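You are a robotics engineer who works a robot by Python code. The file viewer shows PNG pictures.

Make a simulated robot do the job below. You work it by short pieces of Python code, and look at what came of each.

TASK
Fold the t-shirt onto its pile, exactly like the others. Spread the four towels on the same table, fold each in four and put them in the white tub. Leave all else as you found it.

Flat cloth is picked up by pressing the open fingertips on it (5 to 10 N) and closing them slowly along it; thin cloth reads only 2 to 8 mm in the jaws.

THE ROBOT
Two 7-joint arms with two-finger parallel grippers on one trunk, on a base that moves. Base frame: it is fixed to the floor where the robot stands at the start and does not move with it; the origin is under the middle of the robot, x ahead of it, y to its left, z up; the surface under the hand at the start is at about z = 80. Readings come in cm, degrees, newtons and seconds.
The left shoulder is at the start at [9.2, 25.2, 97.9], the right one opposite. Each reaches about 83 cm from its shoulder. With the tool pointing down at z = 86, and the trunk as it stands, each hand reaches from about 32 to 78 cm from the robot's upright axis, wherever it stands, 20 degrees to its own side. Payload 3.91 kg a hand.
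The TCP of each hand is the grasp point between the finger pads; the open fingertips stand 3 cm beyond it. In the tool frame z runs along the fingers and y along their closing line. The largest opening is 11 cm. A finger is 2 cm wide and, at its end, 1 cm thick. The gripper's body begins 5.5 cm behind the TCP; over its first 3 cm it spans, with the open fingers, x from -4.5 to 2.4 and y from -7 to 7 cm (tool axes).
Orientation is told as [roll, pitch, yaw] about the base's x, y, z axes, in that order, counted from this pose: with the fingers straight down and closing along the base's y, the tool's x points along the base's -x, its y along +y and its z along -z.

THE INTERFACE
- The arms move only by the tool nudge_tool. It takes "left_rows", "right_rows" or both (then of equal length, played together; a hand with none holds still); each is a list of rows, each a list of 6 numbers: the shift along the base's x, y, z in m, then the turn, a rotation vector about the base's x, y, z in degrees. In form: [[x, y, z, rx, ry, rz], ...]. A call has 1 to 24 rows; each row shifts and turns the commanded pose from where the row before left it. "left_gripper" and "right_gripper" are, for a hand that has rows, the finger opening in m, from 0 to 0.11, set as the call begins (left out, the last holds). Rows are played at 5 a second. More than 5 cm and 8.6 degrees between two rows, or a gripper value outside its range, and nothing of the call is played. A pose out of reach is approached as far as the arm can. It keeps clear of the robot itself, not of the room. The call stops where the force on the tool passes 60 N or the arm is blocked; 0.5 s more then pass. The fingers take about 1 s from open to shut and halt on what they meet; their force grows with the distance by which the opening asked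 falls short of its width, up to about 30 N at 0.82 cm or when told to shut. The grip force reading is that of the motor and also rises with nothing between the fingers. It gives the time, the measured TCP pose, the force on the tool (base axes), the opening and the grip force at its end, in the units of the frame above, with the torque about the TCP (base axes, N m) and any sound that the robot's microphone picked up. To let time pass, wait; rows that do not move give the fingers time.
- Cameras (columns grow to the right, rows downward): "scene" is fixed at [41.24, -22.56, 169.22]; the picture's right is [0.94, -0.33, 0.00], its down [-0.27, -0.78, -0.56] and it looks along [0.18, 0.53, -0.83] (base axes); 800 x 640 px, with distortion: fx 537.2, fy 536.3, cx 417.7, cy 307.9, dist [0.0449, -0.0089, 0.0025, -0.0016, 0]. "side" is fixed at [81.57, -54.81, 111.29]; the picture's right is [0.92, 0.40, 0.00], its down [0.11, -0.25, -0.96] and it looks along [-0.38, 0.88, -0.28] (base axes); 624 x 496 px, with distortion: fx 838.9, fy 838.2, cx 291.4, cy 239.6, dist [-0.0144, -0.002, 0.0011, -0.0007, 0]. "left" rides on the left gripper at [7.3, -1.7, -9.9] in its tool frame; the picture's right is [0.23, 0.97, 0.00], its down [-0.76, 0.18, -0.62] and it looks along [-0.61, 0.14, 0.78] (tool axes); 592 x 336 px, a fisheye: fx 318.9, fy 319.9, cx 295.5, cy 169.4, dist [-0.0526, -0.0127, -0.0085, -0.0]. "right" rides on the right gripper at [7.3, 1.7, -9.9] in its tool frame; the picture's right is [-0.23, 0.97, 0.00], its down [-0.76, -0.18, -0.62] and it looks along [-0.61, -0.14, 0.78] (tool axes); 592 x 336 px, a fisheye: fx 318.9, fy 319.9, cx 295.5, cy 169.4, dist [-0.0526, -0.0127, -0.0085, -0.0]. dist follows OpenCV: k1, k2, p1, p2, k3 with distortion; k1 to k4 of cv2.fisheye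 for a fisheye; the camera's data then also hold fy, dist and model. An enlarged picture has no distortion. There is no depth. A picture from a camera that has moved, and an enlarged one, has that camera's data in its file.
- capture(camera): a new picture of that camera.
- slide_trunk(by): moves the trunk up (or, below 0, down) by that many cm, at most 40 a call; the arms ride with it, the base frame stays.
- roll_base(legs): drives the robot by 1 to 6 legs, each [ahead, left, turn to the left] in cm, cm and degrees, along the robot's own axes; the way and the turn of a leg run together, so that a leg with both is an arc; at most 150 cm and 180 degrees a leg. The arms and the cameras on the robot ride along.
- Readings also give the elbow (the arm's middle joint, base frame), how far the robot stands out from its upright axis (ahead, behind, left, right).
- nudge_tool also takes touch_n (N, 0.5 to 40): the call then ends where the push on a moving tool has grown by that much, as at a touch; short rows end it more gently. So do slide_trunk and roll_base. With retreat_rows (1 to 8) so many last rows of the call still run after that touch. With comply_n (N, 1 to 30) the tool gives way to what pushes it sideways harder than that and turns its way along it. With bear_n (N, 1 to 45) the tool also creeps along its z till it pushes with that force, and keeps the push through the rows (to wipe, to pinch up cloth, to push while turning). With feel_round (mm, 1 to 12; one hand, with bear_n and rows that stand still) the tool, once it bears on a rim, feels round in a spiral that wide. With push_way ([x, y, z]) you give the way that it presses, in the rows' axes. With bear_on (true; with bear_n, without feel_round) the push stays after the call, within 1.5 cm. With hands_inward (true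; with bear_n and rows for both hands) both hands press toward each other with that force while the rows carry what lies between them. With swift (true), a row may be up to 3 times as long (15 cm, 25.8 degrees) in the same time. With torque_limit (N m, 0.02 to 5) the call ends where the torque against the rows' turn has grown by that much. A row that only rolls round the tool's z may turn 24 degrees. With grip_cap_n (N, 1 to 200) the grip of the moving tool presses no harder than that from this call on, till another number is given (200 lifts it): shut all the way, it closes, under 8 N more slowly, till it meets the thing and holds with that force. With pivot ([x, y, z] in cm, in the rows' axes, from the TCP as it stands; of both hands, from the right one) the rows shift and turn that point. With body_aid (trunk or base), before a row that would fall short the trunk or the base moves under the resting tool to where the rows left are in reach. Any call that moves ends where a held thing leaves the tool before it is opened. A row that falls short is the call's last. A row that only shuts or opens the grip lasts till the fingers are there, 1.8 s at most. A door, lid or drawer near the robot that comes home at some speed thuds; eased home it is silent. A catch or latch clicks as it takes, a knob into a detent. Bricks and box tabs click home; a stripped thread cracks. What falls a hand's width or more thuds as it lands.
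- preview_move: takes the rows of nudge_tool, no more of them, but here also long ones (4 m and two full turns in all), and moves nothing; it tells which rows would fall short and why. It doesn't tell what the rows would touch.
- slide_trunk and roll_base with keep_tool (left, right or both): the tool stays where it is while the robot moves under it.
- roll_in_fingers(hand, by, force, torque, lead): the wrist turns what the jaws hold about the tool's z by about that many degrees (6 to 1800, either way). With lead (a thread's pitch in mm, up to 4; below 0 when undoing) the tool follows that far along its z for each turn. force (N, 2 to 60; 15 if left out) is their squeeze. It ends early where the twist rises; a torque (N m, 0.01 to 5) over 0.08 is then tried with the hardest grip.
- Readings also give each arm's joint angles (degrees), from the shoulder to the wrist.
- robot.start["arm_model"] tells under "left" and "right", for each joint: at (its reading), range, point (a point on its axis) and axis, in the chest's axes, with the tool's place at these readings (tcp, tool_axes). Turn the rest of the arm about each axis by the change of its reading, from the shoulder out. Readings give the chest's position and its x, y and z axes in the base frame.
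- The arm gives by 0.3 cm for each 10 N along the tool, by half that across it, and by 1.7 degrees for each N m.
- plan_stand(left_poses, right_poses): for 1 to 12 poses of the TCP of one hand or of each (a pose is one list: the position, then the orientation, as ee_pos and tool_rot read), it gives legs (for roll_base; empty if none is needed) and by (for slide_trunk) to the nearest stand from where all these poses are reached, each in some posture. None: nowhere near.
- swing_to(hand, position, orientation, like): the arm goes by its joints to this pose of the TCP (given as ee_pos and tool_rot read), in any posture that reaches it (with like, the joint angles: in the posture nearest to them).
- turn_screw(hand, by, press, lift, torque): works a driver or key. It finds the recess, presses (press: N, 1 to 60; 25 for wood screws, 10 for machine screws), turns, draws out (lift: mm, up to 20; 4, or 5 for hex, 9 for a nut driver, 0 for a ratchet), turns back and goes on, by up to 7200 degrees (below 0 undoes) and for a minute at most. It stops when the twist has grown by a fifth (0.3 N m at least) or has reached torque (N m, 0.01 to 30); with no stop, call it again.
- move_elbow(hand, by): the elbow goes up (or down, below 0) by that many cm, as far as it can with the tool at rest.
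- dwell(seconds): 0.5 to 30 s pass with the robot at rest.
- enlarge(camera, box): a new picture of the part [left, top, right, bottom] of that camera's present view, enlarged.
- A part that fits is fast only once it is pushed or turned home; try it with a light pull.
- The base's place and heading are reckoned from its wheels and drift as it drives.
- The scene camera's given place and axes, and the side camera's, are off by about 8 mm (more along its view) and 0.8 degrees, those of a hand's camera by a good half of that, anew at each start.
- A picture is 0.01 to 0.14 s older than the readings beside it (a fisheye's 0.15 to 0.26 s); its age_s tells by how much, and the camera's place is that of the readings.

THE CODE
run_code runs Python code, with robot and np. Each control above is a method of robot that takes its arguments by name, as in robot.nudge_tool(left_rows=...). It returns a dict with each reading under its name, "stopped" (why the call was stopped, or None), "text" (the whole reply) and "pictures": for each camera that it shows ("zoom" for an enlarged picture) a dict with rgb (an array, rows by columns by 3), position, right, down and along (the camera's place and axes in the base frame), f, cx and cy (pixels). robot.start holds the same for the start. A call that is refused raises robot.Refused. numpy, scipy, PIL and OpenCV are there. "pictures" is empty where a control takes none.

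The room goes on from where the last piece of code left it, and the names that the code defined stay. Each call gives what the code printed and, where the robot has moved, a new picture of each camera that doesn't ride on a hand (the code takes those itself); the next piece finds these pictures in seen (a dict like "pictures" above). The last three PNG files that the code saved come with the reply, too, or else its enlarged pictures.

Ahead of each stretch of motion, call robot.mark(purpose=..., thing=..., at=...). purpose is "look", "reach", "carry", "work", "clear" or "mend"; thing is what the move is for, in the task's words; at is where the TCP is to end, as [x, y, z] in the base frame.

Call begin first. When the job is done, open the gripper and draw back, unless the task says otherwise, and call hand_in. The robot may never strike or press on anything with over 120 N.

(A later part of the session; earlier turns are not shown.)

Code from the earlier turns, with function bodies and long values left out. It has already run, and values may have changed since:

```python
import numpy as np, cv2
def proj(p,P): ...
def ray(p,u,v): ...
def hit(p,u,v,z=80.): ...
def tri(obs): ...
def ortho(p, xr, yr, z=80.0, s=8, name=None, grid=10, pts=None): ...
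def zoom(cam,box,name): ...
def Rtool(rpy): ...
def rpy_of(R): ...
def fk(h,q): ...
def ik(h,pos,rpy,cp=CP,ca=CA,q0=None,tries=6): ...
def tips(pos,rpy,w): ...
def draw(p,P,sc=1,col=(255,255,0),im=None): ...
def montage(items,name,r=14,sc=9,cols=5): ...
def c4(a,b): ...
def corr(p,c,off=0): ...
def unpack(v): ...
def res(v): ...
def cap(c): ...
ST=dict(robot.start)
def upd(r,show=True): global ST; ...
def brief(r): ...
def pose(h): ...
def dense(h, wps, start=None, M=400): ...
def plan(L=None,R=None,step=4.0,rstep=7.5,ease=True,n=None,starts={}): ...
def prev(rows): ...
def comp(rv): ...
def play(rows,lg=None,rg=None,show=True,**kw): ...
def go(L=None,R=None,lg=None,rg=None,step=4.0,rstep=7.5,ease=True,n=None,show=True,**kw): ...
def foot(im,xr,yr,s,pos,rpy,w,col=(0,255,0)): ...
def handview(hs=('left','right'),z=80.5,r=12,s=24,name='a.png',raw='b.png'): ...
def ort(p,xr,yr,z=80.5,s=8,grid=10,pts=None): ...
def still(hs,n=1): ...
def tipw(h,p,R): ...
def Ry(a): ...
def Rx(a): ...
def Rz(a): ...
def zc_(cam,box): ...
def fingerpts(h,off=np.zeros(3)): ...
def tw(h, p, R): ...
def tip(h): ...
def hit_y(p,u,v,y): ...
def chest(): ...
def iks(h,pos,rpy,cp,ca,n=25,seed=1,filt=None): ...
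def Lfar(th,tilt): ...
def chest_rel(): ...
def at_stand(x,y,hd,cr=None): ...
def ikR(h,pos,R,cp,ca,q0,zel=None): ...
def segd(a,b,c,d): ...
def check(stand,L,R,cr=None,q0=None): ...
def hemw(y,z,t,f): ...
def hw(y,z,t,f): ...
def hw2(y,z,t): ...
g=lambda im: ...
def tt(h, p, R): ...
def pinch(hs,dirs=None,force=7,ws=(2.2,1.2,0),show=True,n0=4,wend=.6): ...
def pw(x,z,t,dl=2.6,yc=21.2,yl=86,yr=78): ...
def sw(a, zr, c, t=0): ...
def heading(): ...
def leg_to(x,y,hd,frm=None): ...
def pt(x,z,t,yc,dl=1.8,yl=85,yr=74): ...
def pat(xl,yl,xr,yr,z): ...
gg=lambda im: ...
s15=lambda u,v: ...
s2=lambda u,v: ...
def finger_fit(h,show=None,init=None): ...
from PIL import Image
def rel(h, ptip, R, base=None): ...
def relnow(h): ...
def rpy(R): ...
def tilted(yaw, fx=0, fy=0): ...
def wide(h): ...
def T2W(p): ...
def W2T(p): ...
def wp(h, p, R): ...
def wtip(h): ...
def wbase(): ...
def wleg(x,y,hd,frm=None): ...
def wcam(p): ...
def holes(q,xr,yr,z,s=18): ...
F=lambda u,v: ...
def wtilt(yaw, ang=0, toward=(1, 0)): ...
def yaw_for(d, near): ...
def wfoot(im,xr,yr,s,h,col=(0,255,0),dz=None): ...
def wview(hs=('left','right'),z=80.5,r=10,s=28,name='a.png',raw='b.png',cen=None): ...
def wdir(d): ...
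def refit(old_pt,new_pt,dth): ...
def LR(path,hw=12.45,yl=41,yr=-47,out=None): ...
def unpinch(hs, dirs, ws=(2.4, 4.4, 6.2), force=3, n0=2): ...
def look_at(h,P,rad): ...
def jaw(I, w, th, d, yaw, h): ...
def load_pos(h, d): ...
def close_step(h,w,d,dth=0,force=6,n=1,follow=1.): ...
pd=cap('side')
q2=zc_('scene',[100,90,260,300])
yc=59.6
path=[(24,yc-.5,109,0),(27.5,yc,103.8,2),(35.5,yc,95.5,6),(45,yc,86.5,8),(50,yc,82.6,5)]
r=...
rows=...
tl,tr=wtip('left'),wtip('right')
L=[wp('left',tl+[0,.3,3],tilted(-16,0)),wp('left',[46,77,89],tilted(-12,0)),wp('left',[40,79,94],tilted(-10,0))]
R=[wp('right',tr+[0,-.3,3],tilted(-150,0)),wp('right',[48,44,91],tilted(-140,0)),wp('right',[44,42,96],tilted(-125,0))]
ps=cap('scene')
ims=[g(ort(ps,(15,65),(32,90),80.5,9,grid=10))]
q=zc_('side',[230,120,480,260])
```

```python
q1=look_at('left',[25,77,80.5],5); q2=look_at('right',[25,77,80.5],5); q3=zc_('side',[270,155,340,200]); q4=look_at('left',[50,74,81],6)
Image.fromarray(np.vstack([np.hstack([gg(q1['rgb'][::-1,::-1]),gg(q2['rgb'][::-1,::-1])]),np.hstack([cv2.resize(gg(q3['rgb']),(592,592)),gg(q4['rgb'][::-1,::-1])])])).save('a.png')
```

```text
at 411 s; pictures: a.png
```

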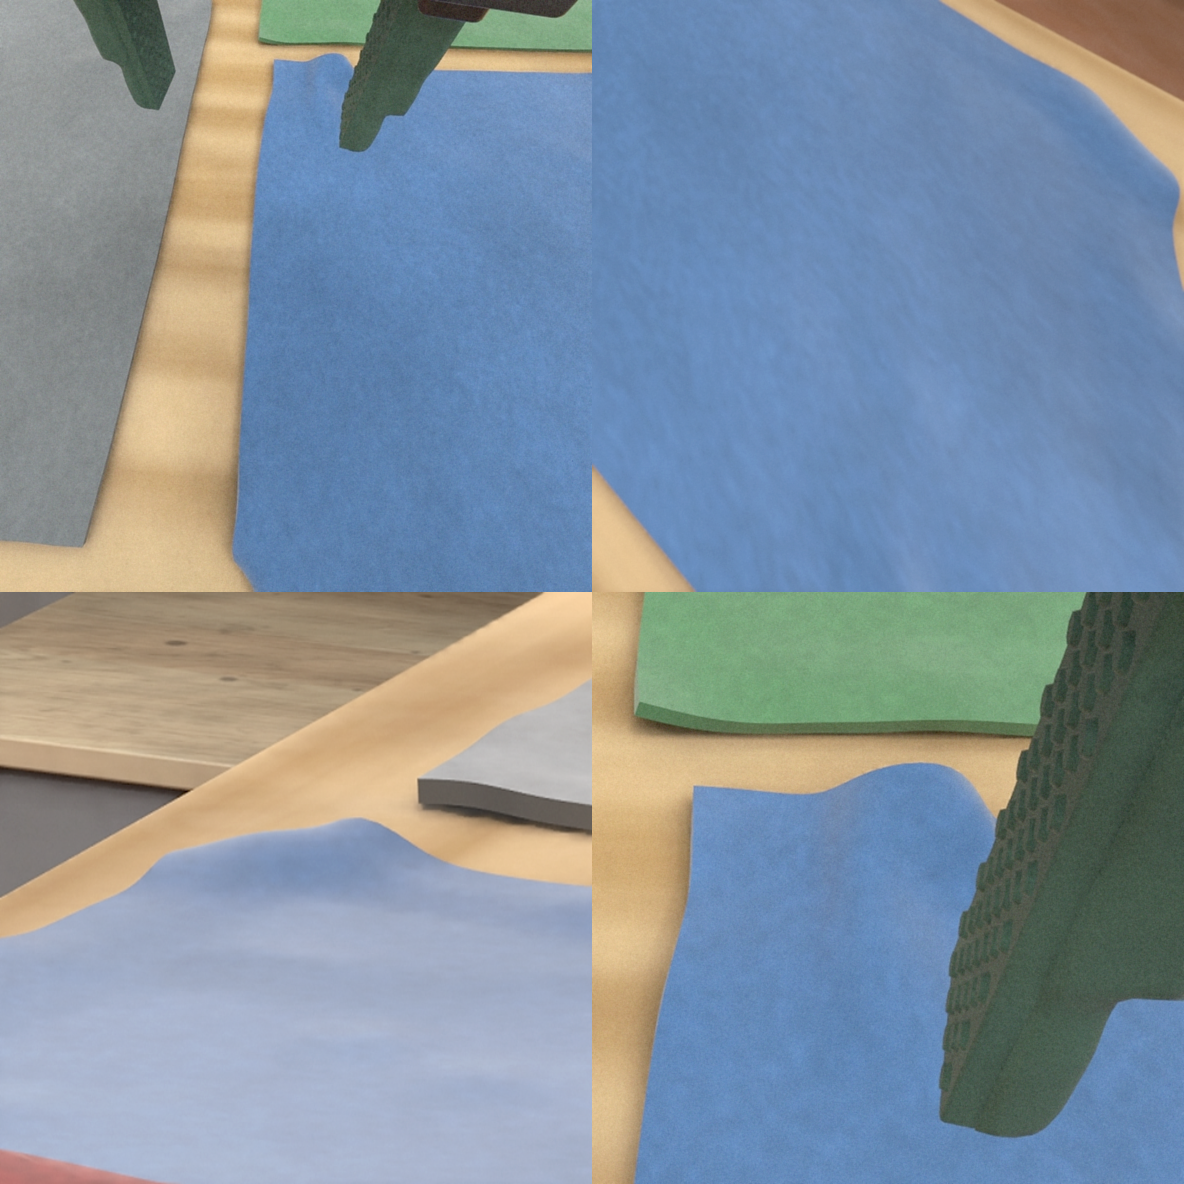

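```python
def arc_path(x0,x1,yl,yr,yawl,yawr,h=6.,z1=82.4,tilt=50,z0=80.5):
    P=[(.06,.45,0),(.25,.9,.12),(.5,1.,.42),(.78,.82,.8),(1,None,1)]
    L=[];R=[]; s=np.sign(x0-x1)
    for f,k,t in P:
        z=z1 if k is None else z0+h*k
        xl=np.array(x0)+f*(np.array(x1)-np.array(x0))
        L.append(wp('left',[xl,yl,z],tilted(yawl,s*tilt*t))); R.append(wp('right',[xl,yr,z],tilted(yawr,s*tilt*t)))
    return L,R
for yawl in(-90,90):
    L0=[wp('left',[45,77.5,89],tilted(yawl*.65,0)),wp('left',[49.5,76.5,84],tilted(yawl,0))]
    R0=[wp('right',[47.5,45.5,89],tilted(-100,0)),wp('right',[49.5,47,84],tilted(-90,0))]
    L1,R1=arc_path(47.3,29.3,77.8,47,yawl,-90)
    prev(plan(L0+[wp('left',[49.5,76.5,80.4],tilted(yawl,0))]+L1,R0+[wp('right',[49.5,47,80.4],tilted(-90,0))]+R1))
```

```text
preview: every row is in reach
preview: every row is in reach
at 411 s; pictures: scene, side
```

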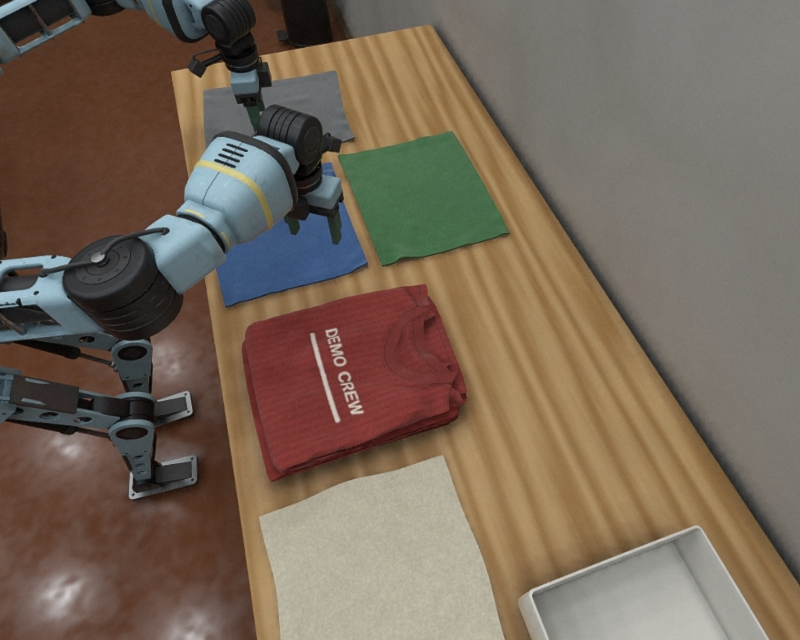

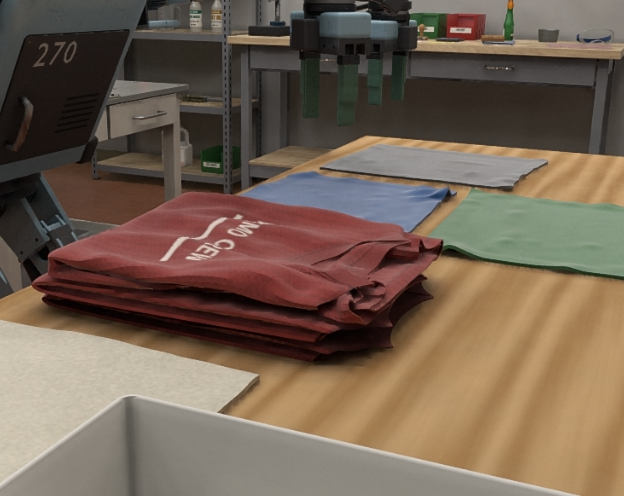

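```python
L0=[wp('left',[45,77.5,89],tilted(-58,0)),wp('left',[49.5,76.5,83.5],tilted(-90,0))]
R0=[wp('right',[47.5,45.5,89.5],tilted(-102,0)),wp('right',[49.5,47,83.5],tilted(-90,0))]
robot.mark(purpose='reach',thing='blue towel',at=list(wp('left',[49.5,76.5,80.4],tilted(-90,0))[0]))
go(L0,R0,lg=5.3,rg=5.3,step=3,rstep=8.2,show=False)
P=wview(z=80.5,r=10,s=28)
```

```text
at 414 s; pictures: scene, side, a.png, b.png
```

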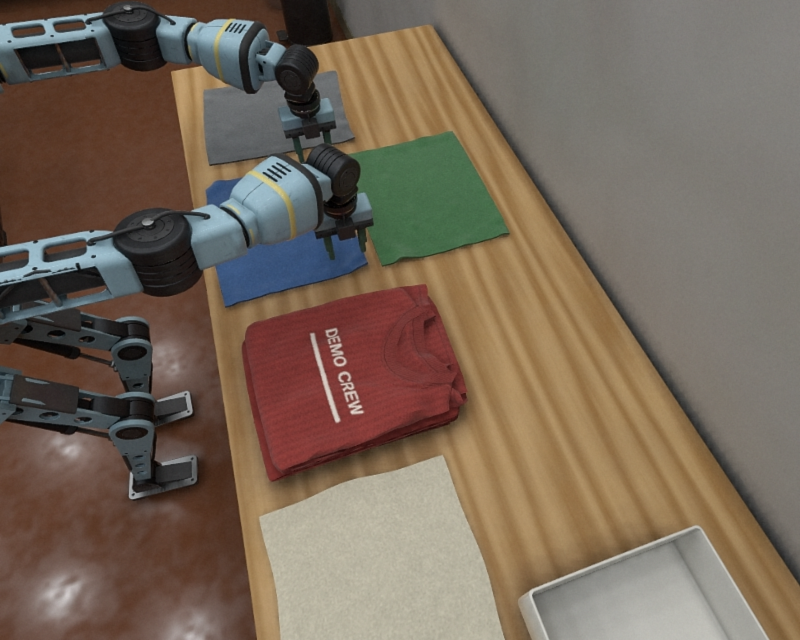

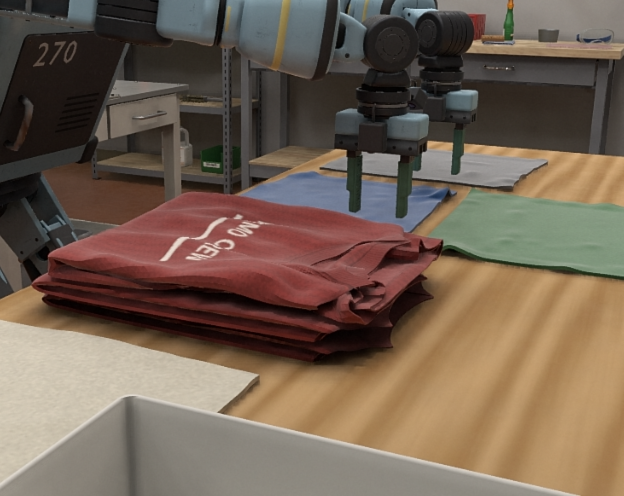

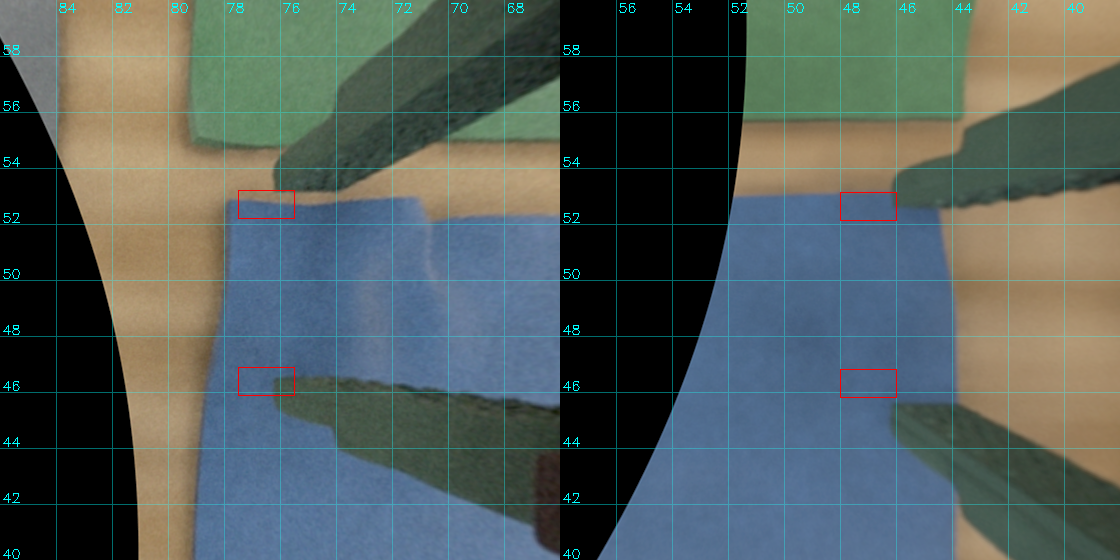

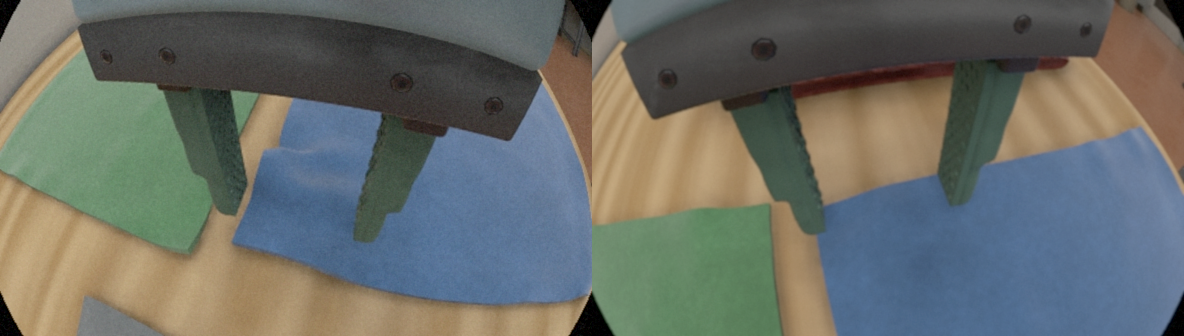

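```python
tl=wtip('left'); tr=wtip('right')
go([wp('left',[tl[0]-.35,tl[1],80.45],tilted(-90,0))],[wp('right',[tr[0]-.05,tr[1]-.7,80.45],tilted(-90,0))],step=2,show=False)
robot.mark(purpose='work',thing='blue towel',at=list(wp('left',[29.3,77.7,82.4],tilted(-90,50))[0]))
d=np.r_[wdir([0,1.3]),0,0,0,0]/100
play({'left':np.array([0*d,d*.5,d*.5]),'right':np.zeros((3,6))},bear_n=6,show=False)
print(wtip('left'),wtip('right'),load_pos('left',(1,0)),load_pos('right',(1,0)))
dd={'left':wdir((-1,0)),'right':wdir((-1,0))}
def close2(hs,dirs,ws,force=7,wend=.7):
    for w in ws:
        rows={}
        for h in hs:
            y=pose(h)[1][:,1]; y=y*np.sign(y[:2]@np.array(dirs[h])); y[2]=0; d=np.zeros(6); d[:3]=y*max(0,ST[h+'_grip_width']-max(w,wend))/200
            rows[h]=np.array([d] if w>0 else [d,np.zeros(6),np.zeros(6)])
        r=play(rows,lg=w if 'left' in hs else None,rg=w if 'right' in hs else None,bear_n=force,show=False)
        print(w,[(h[0],wtip(h).round(1).tolist(),r[h+'_grip_width'],r[h+'_ft_force'][2],r[h+'_gripper_force']) for h in hs],r['time'])
close2(['left','right'],dd,(4.0,2.7,1.5,0))
Image.fromarray(np.hstack([gg(look_at(h,wtip(h)+[0,0,1],6)['rgb'][::-1,::-1]) for h in('left','right')])).save('a.png')
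q=zc_('side',[300,140,480,260]); Image.fromarray(g(q['rgb'])).save('c.png')
```

```text
[49.18 77.7  80.28] [49.46 46.31 80.43] -3.169640813305458 -1.8545129444455069
4.0 [('l', [48.6, 77.8, 80.3], 3.96, 5.5, 0.0), ('r', [48.9, 46.3, 80.4], 3.93, 6.7, 0.0)] 416.8
2.7 [('l', [47.9, 77.8, 80.3], 2.65, 5.6, 0.1), ('r', [48.2, 46.3, 80.4], 2.57, 6.2, 0.1)] 417.6
1.5 [('l', [47.4, 77.8, 80.3], 1.48, 6.9, 2.7), ('r', [47.7, 46.3, 80.4], 1.45, 6.1, 3.8)] 418.4
0 [('l', [47.1, 77.8, 80.3], 0.71, 6.4, 4.8), ('r', [47.3, 46.4, 80.4], 1.04, 7.6, 28.8)] 419.6
at 420 s; pictures: scene, side, a.png, c.png
```

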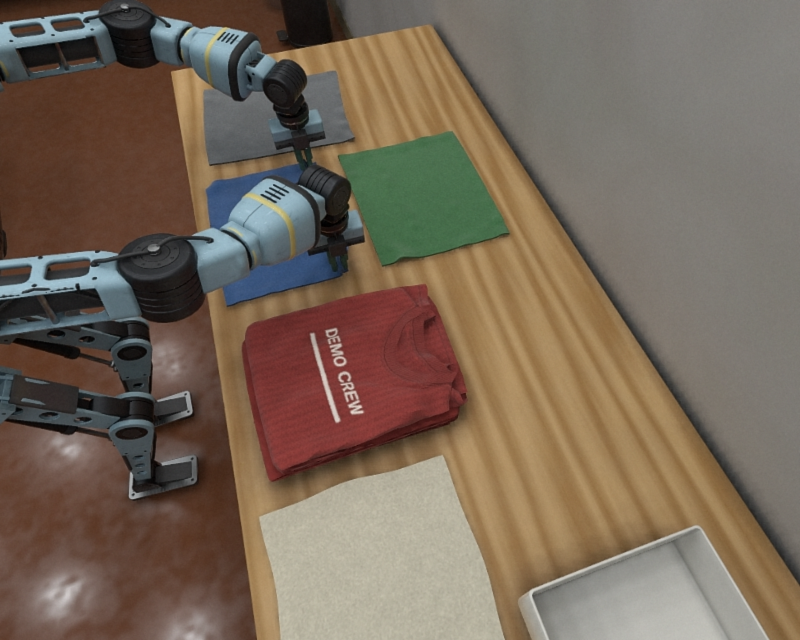

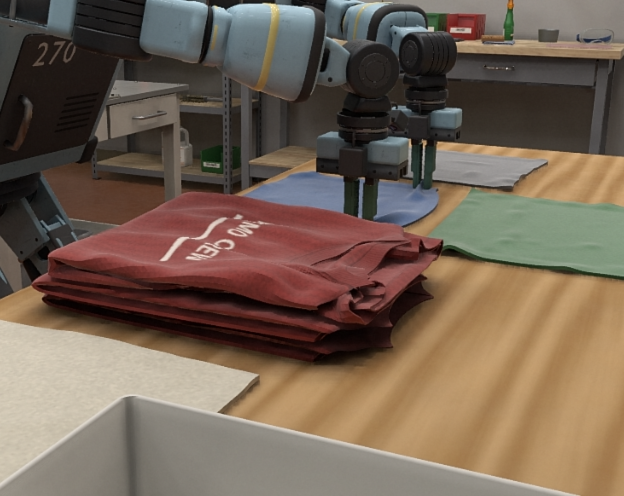

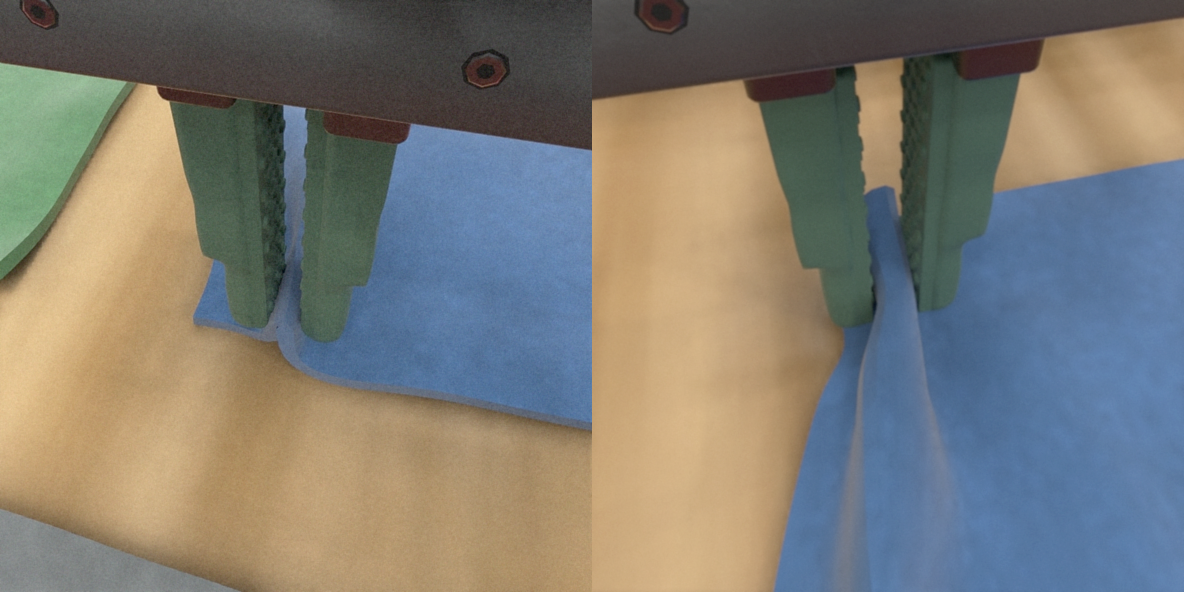

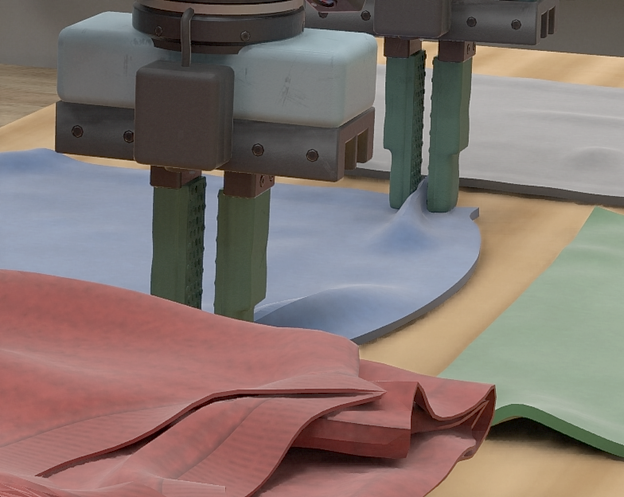

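```python
tl=wtip('left'); tr=wtip('right')
L,R=arc_path(47.2,30.2,tl[1]-.15,tr[1]+.15,-90,-90,h=6.3,z1=82.6,tilt=50)
rows=plan(L,R,step=2.2,rstep=7); print(len(rows['left'])); r=prev(rows)
if 'every row' in r['text']:
    play(rows); print(wtip('left'),wtip('right'))
    ps=cap('scene'); ims=[g(ort(ps,(15,55),(36,88),80.5,10,grid=10))]
    for h in('left','right'): ims.append(g(ort(wcam(wide(h)),(15,55),(36,88),80.5,10,grid=10)))
    Image.fromarray(np.hstack(ims)).save('a.png')
    Image.fromarray(np.hstack([gg(look_at(h,wtip(h),10)['rgb'][::-1,::-1]) for h in('left','right')])).save('b.png')
    q=zc_('side',[190,120,400,260]); Image.fromarray(g(q['rgb'])).save('c.png')
```

```text
13
preview: every row is in reach
t 423.0 stopped: None
  left [33.66, 74.24, 83.88] [49.7, 0.2, -94.9] F [0.2, -0.8, 0.2] w 0.41 g 30.1 el [19.9, 105.01, 105.09]
  right [31.05, 43.23, 84.5] [49.7, 0.2, -95.2] F [0.1, 0.8, -0.5] w 0.49 g 30.1 el [19.29, 15.68, 107.52]
   left joints allow a turn about the tool's z of: [210.0, -260.0] | right joints allow a turn about the tool's z of: [150.0, -230.0] | stops so far: 1
[30.   77.67 82.14] [30.12 46.53 82.26]
at 423 s; pictures: scene, side, a.png, b.png, c.png
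```

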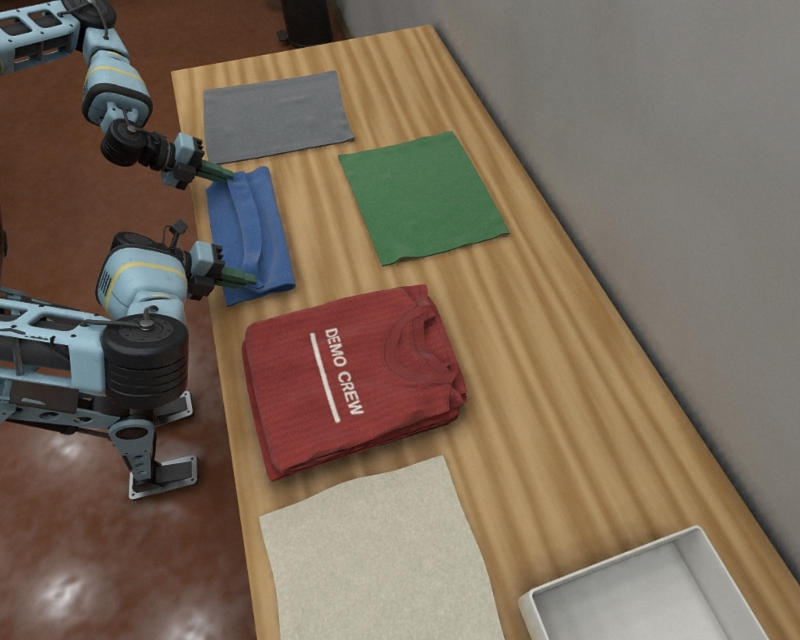

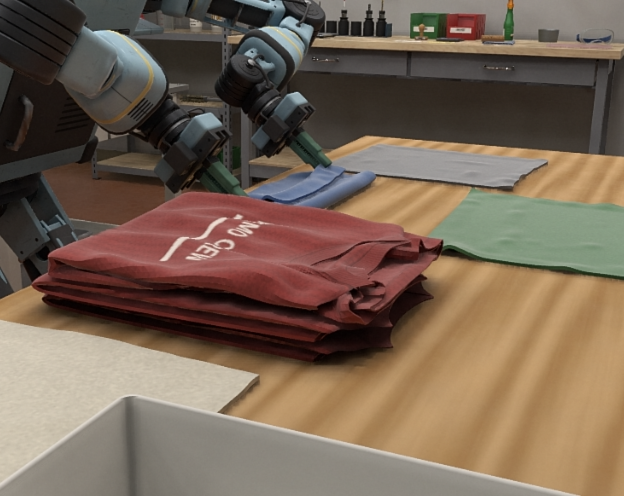

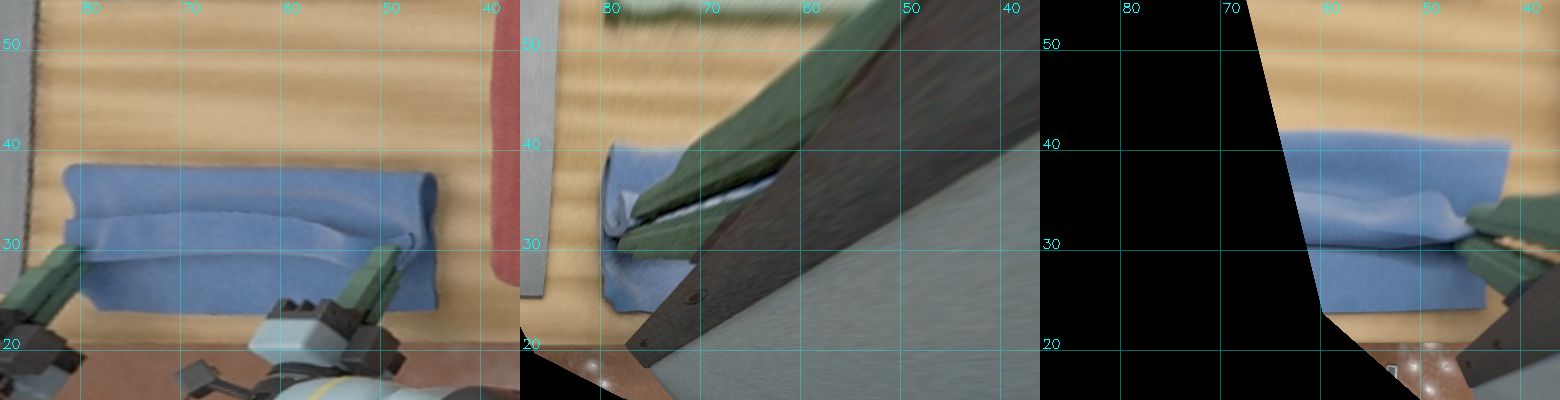

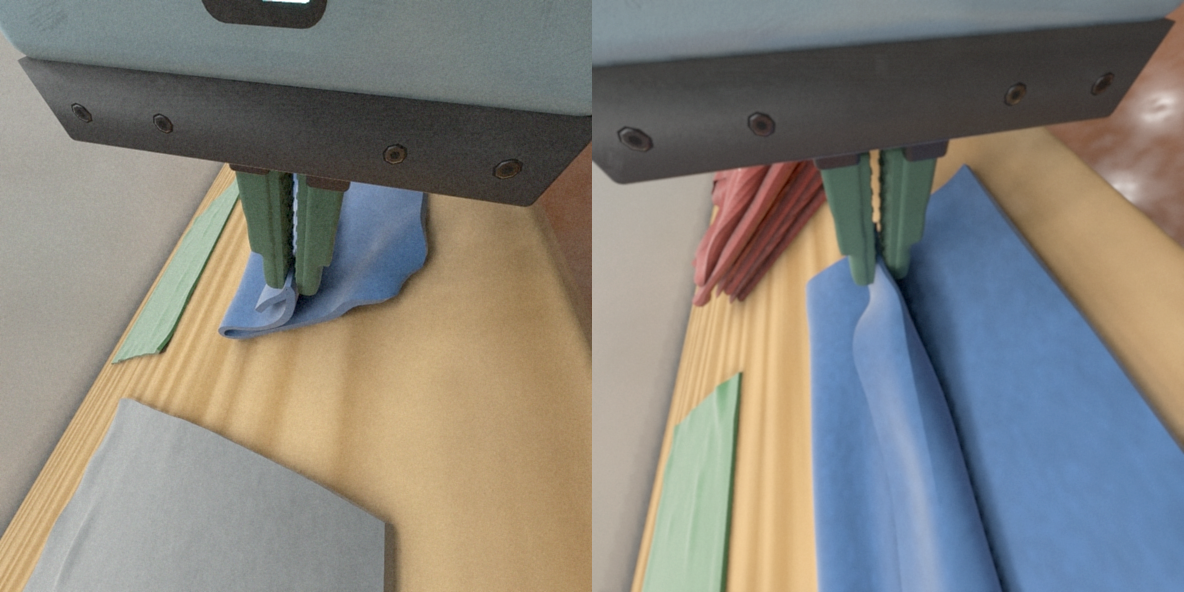

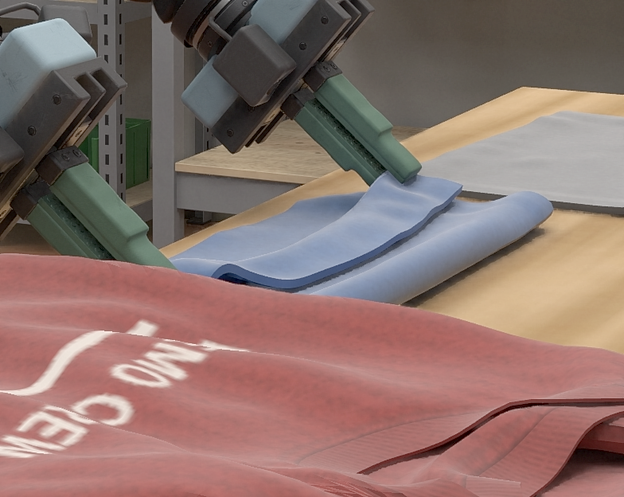

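```python
def open_keep(hs,w,outer,n=3):
    # open with the inner finger at rest; outer: world 3-vector roughly toward the outer finger
    rows={}
    for h in hs:
        y=pose(h)[1][:,1]; o=np.r_[wdir(outer[:2]),outer[2]]; y=y*np.sign(y@o); d=np.r_[y*(w-ST[h+'_grip_width'])/200,0,0,0]
        rows[h]=np.array([d*k for k in {3:(.45,.4,.15),2:(.6,.4)}[n]])
    return play(rows,lg=w if 'left' in hs else None,rg=w if 'right' in hs else None,show=False)
open_keep(['left','right'],6.5,(.64,0,.77))
Image.fromarray(np.hstack([gg(look_at(h,[30,wtip(h)[1],82],10)['rgb'][::-1,::-1]) for h in('left','right')])).save('b.png')
q=zc_('side',[190,120,400,260]); Image.fromarray(g(q['rgb'])).save('c.png')
```

```text
at 424 s; pictures: scene, side, b.png, c.png
```

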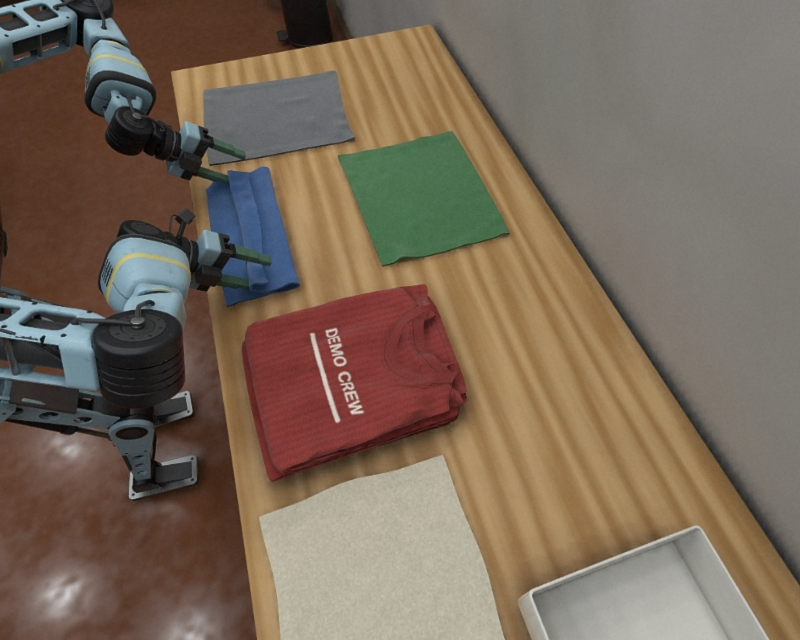

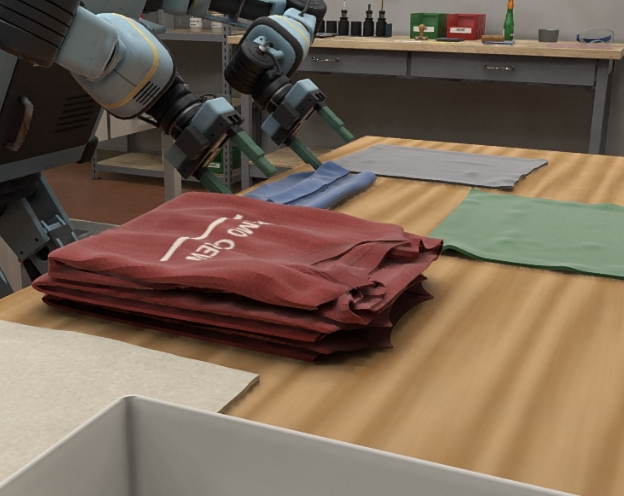

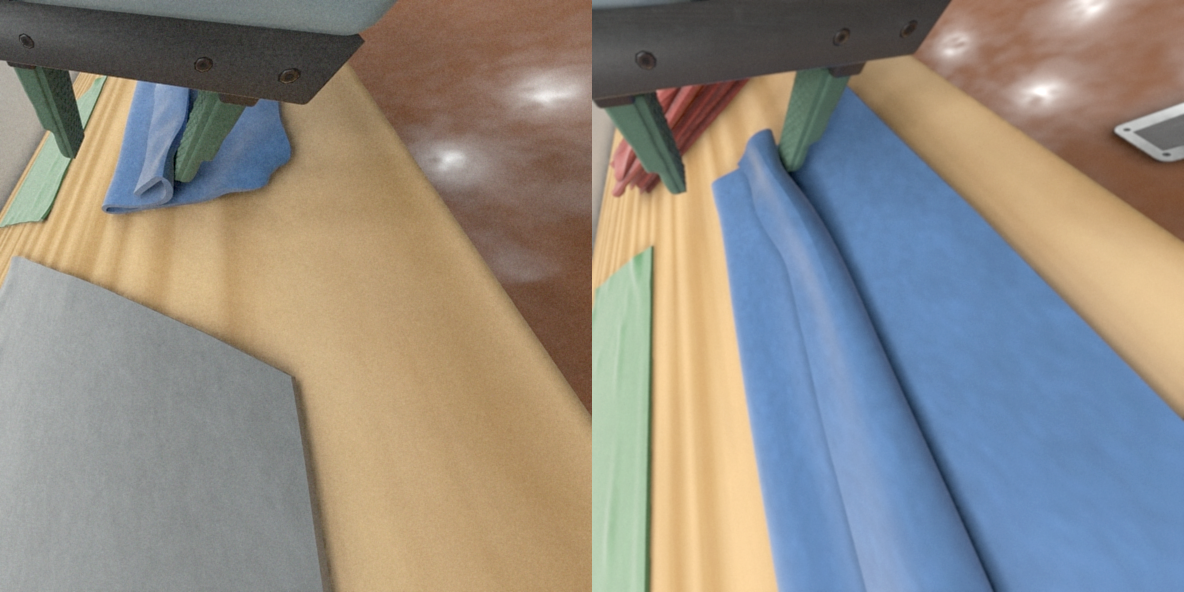

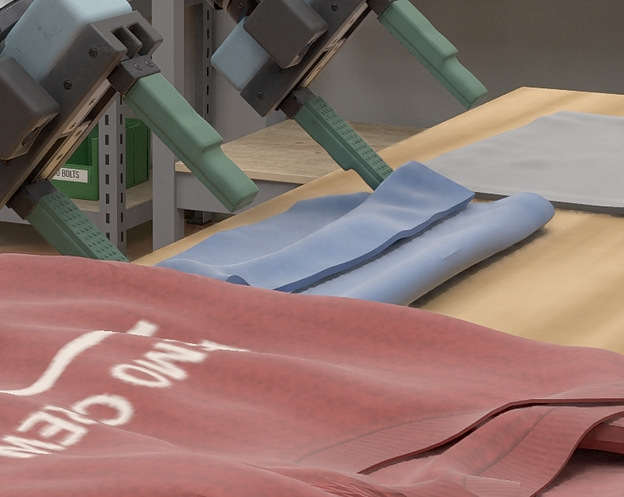

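```python
def fo(h,xo,y,z,t,yaw=-90,w=None):
    # pose from the place of the far (+x) fingertip's middle
    w=ST[h+'_grip_width'] if w is None else w; R=tilted(yaw,t); yv=R[:,1]*np.sign(R[0,1])
    return wp(h,np.array([xo,y,z])-yv*(w/2+.5),R)
path=[(35.4,1.5,85.2,28),(35.5,4,82.6,4),(35.1,4.5,81.55,-4),(31,4,81.4,-4),(26,3,81.4,-4),(22.5,2.5,81.6,-4)]
L=[fo('left',x,77.7-dy,z,t) for x,dy,z,t in path]; R=[fo('right',x,46.5+dy,z,t) for x,dy,z,t in path]
L.append(fo('left',21.5,75.5,86,0)); R.append(fo('right',21.5,48.7,86,0))
r=prev(plan(L,R,step=2.2))
if 'every row' in r['text']:
    go(L[:3],R[:3],step=2.5,rstep=8.2,show=False); print(ST['left_ft_force'],ST['right_ft_force'])
    q0=zc_('side',[190,120,400,260])
    go(L[3:],R[3:],step=1.8)
    ps=cap('scene'); ims=[g(ort(ps,(15,55),(36,88),80.8,10,grid=10))]
    for h in('left','right'): ims.append(g(ort(wcam(wide(h)),(15,55),(36,88),80.8,10,grid=10)))
    Image.fromarray(np.hstack(ims)).save('a.png')
    q=zc_('side',[190,120,400,260]); Image.fromarray(np.hstack([g(q0['rgb']),g(q['rgb'])])).save('c.png')
```

```text
preview: every row is in reach
[0.1, -0.3, 0.5] [0.5, -0.1, 0.3]
t 428.7 stopped: None
  left [23.5, 72.91, 88.84] [-0.4, 0.0, -95.0] F [-0.2, -0.2, 0.1] w 6.49 g 0.0 el [22.4, 103.59, 111.0]
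  right [21.34, 46.21, 89.33] [-0.1, -0.5, -95.3] F [0.4, 0.0, 0.2] w 6.49 g 0.0 el [19.91, 15.8, 112.59]
   left joints allow a turn about the tool's z of: [170.0, -170.0] | right joints allow a turn about the tool's z of: [160.0, -180.0] | stops so far: 1
at 429 s; pictures: scene, side, a.png, c.png
```

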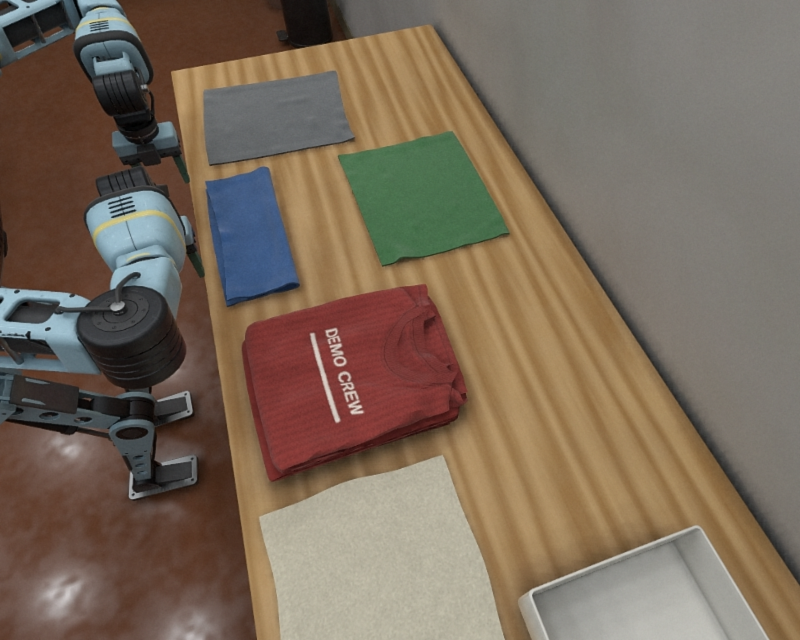

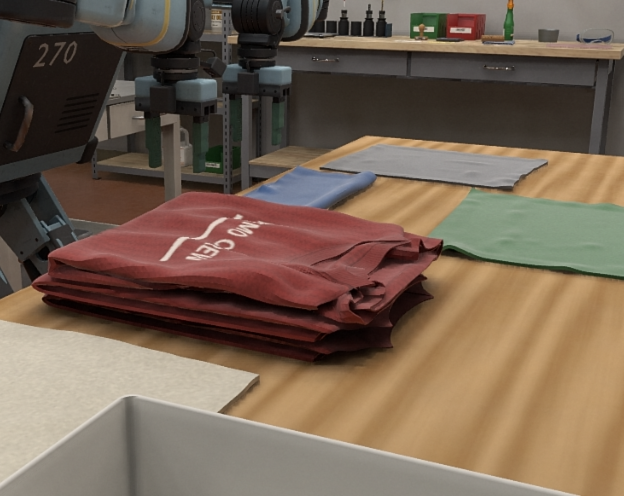

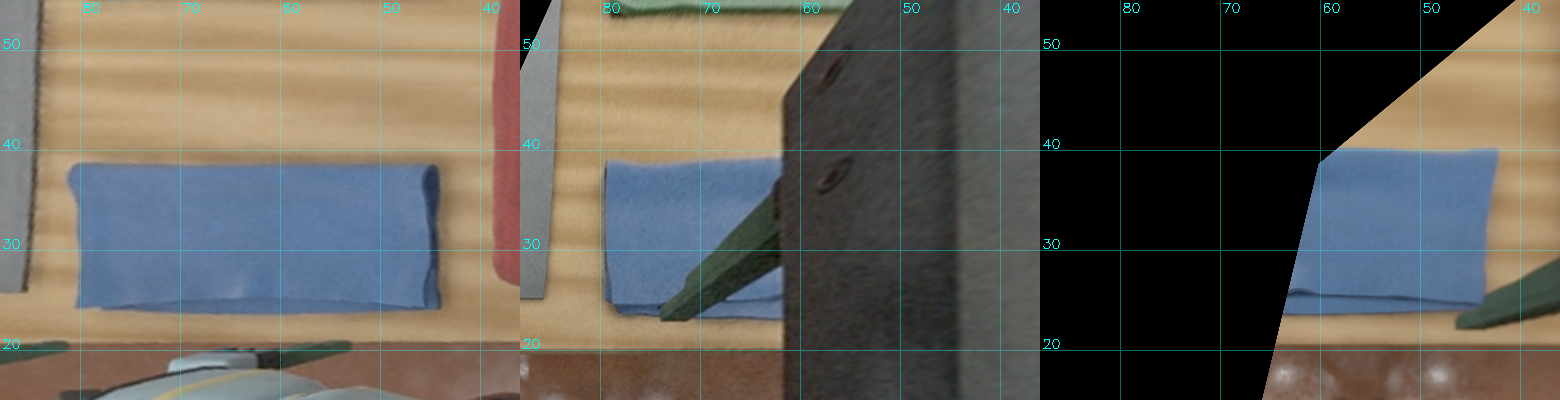

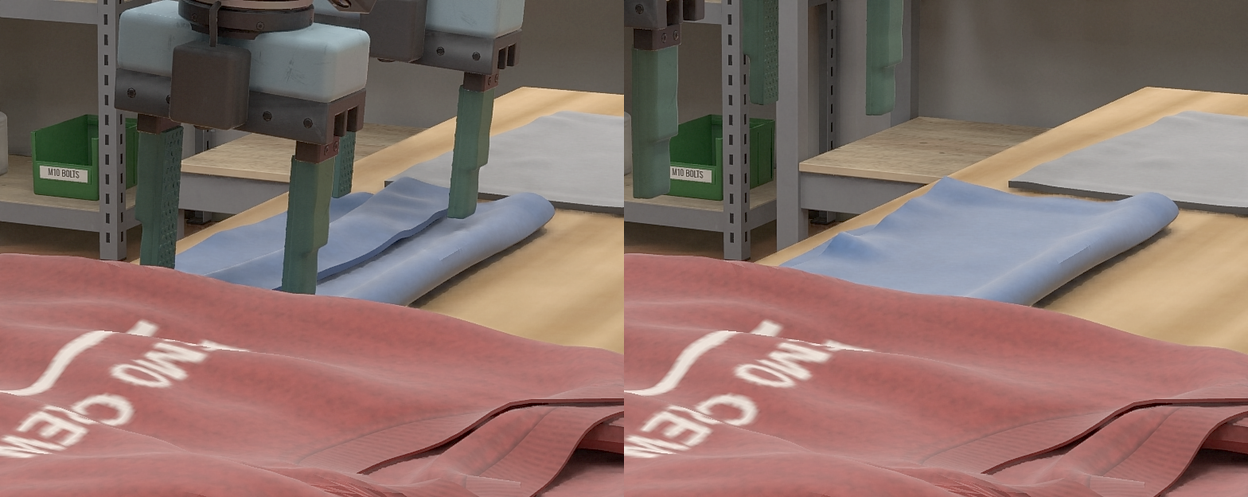

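```python
def arc_y(h,x,y0,y1,yaw,hh=8.,z0=81.,z1=83.6,tilt=45,x1=None):
    P=[(.06,.45,0),(.25,.9,.12),(.5,1.,.42),(.78,.85,.8),(1,None,1)]; s=np.sign(y0-y1); x1=x if x1 is None else x1
    return [wp(h,[x+f*(x1-x),y0+f*(y1-y0),z1 if k is None else z0+hh*k],tilted(yaw,0,s*tilt*t)) for f,k,t in P]
for yaw in(0,-180):
    R0=[wp('right',[25,62,89],tilted(-90+(yaw+90)*.5,0)),wp('right',[31,76.2,84.5],tilted(yaw,0))]
    L0=[wp('left',[22,87,92],tilted(-90,0)),wp('left',[28,99,97],tilted(-90,0))]
    R1=[wp('right',[31,76.2,81],tilted(yaw,0))]+arc_y('right',31,73.5,51.8,yaw)
    prev(plan(L0+[L0[-1]]*len(R1),R0+R1))
yaw=0
R0=[wp('right',[25,62,89],tilted(-45,0)),wp('right',[31,76.2,84.5],tilted(yaw,0))]
rows=plan(L0,R0,step=3.6,rstep=8.2); r=prev(rows)
if 'every row' in r['text']:
    robot.mark(purpose='reach',thing='blue towel',at=list(wp('right',[31,76.2,81],tilted(0,0))[0]))
    play(rows,rg=6.2,show=False)
    P=wview(('right',),z=81,r=10,s=28,raw=None)
    Image.fromarray(np.hstack([gg(look_at(h,[30,78,81],9)['rgb'][::-1,::-1]) for h in('left','right')])).save('b.png')
```

```text
preview: right hand would fall short: row 11, 12, 13 (row 11: the arm would meet the robot's body; short by 1.0 cm and 2.0 degrees; another posture of the arm reaches the last pose; with body_aid the robot looks for a place from which the rows are in reach)
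preview: right hand would fall short: row 11, 12, 13 (row 11: the arm would meet the robot's body; short by 1.2 cm and 3.0 degrees; another posture of the arm reaches the last pose; with body_aid the robot looks for a place from which the rows are in reach)
preview: right hand would fall short: row 12, 13 (row 12: the arm would meet the robot's body; short by 2.4 cm and 6.0 degrees; no clear posture reaches the last pose from here; it does with the base 7.1 cm ahead and 7.1 to the left; it does with the tool turned by [15.0, -1.0, 0.0] degrees about the base axes; with body_aid the robot looks for a place from which the rows are in reach)
at 429 s; pictures: scene, side
```

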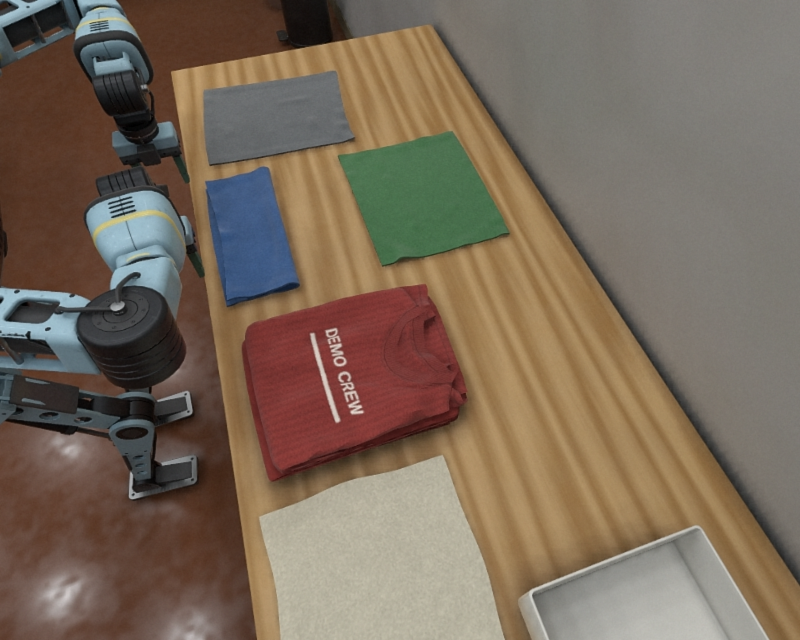

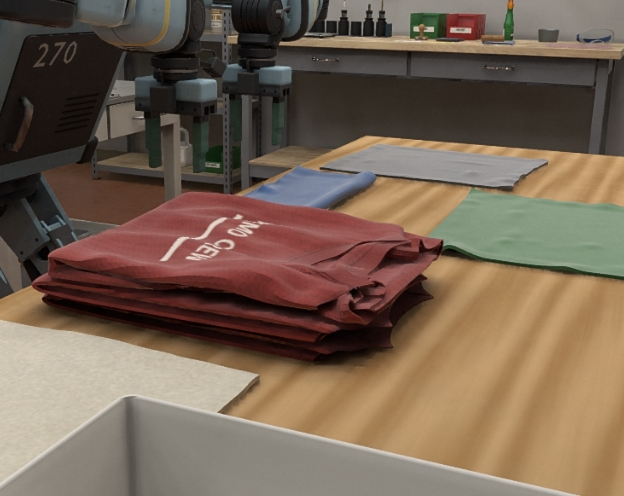

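```python
def prev_at(stand,L,R,**kw):
    # preview world waypoints as if the base stood at 'stand' (hands riding along)
    b=wbase(); M=Rz(b[2]-stand[2]); 
    def mv(w):
        p=T2W(w[0]); q=M@(p-[stand[0],stand[1],0])+[b[0],b[1],0]; return (W2T(q),M@w[1])
    return prev(plan(None if L is None else [mv(w) for w in L],None if R is None else [mv(w) for w in R],**kw))
for st in((-15,70,0),(-12,68,0),(-17,66,0)):
  for yaw in(0,-180):
    R0=[wp('right',[27,70,87],tilted(-90+(yaw+90)*.5,0)),wp('right',[31,76.2,84.5],tilted(yaw,0))]
    L0=[wp('left',[24,94,91],tilted(-90,0)),wp('left',[28,100,96],tilted(-90,0))]
    R1=[wp('right',[31,76.2,81],tilted(yaw,0))]+arc_y('right',31,73.5,51.8,yaw)
    print(st,yaw,end=' '); prev_at(st,L0+[L0[-1]]*len(R1),R0+R1)
```

```text
(-15, 70, 0) 0 preview: every row is in reach
(-15, 70, 0) -180 preview: every row is in reach
(-12, 68, 0) 0 preview: every row is in reach
(-12, 68, 0) -180 preview: every row is in reach
(-17, 66, 0) 0 preview: every row is in reach
(-17, 66, 0) -180 preview: every row is in reach
at 429 s; pictures: scene, side
```

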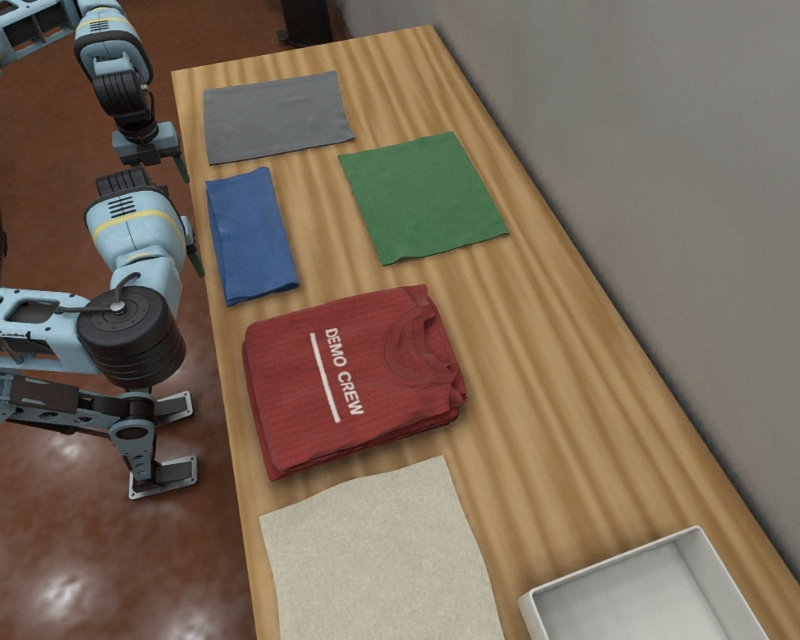

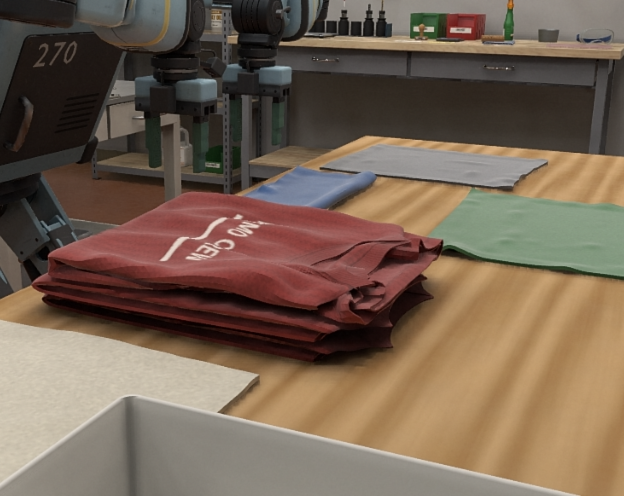

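```python
robot.mark(purpose='reach',thing='blue towel',at=list(wp('right',[31,76.2,81],tilted(0,0))[0]))
r=upd(robot.roll_base(legs=[wleg(-13,70,0)]),False); print(wbase(),r['stopped'])
R0=[wp('right',[26.5,69,87],tilted(-45,0)),wp('right',[31,76.2,84.5],tilted(0,0))]
L0=[wp('left',[24,94,91],tilted(-90,0)),wp('left',[28,100,96],tilted(-90,0))]
rows=plan(L0,R0,step=3.6,rstep=8.2); r=prev(rows)
if 'every row' in r['text']:
    play(rows,rg=6.2,show=False)
    P=wview(('left','right'),z=81,r=12,s=24,raw=None,cen={'left':[31,76],'right':[31,76]})
    Image.fromarray(np.hstack([gg(look_at(h,[30,78,81],9)['rgb'][::-1,::-1]) for h in('left','right')])).save('b.png')
```

```text
[-12.84  69.13  -0.08] None
preview: every row is in reach
at 434 s; pictures: scene, side, a.png, b.png
```

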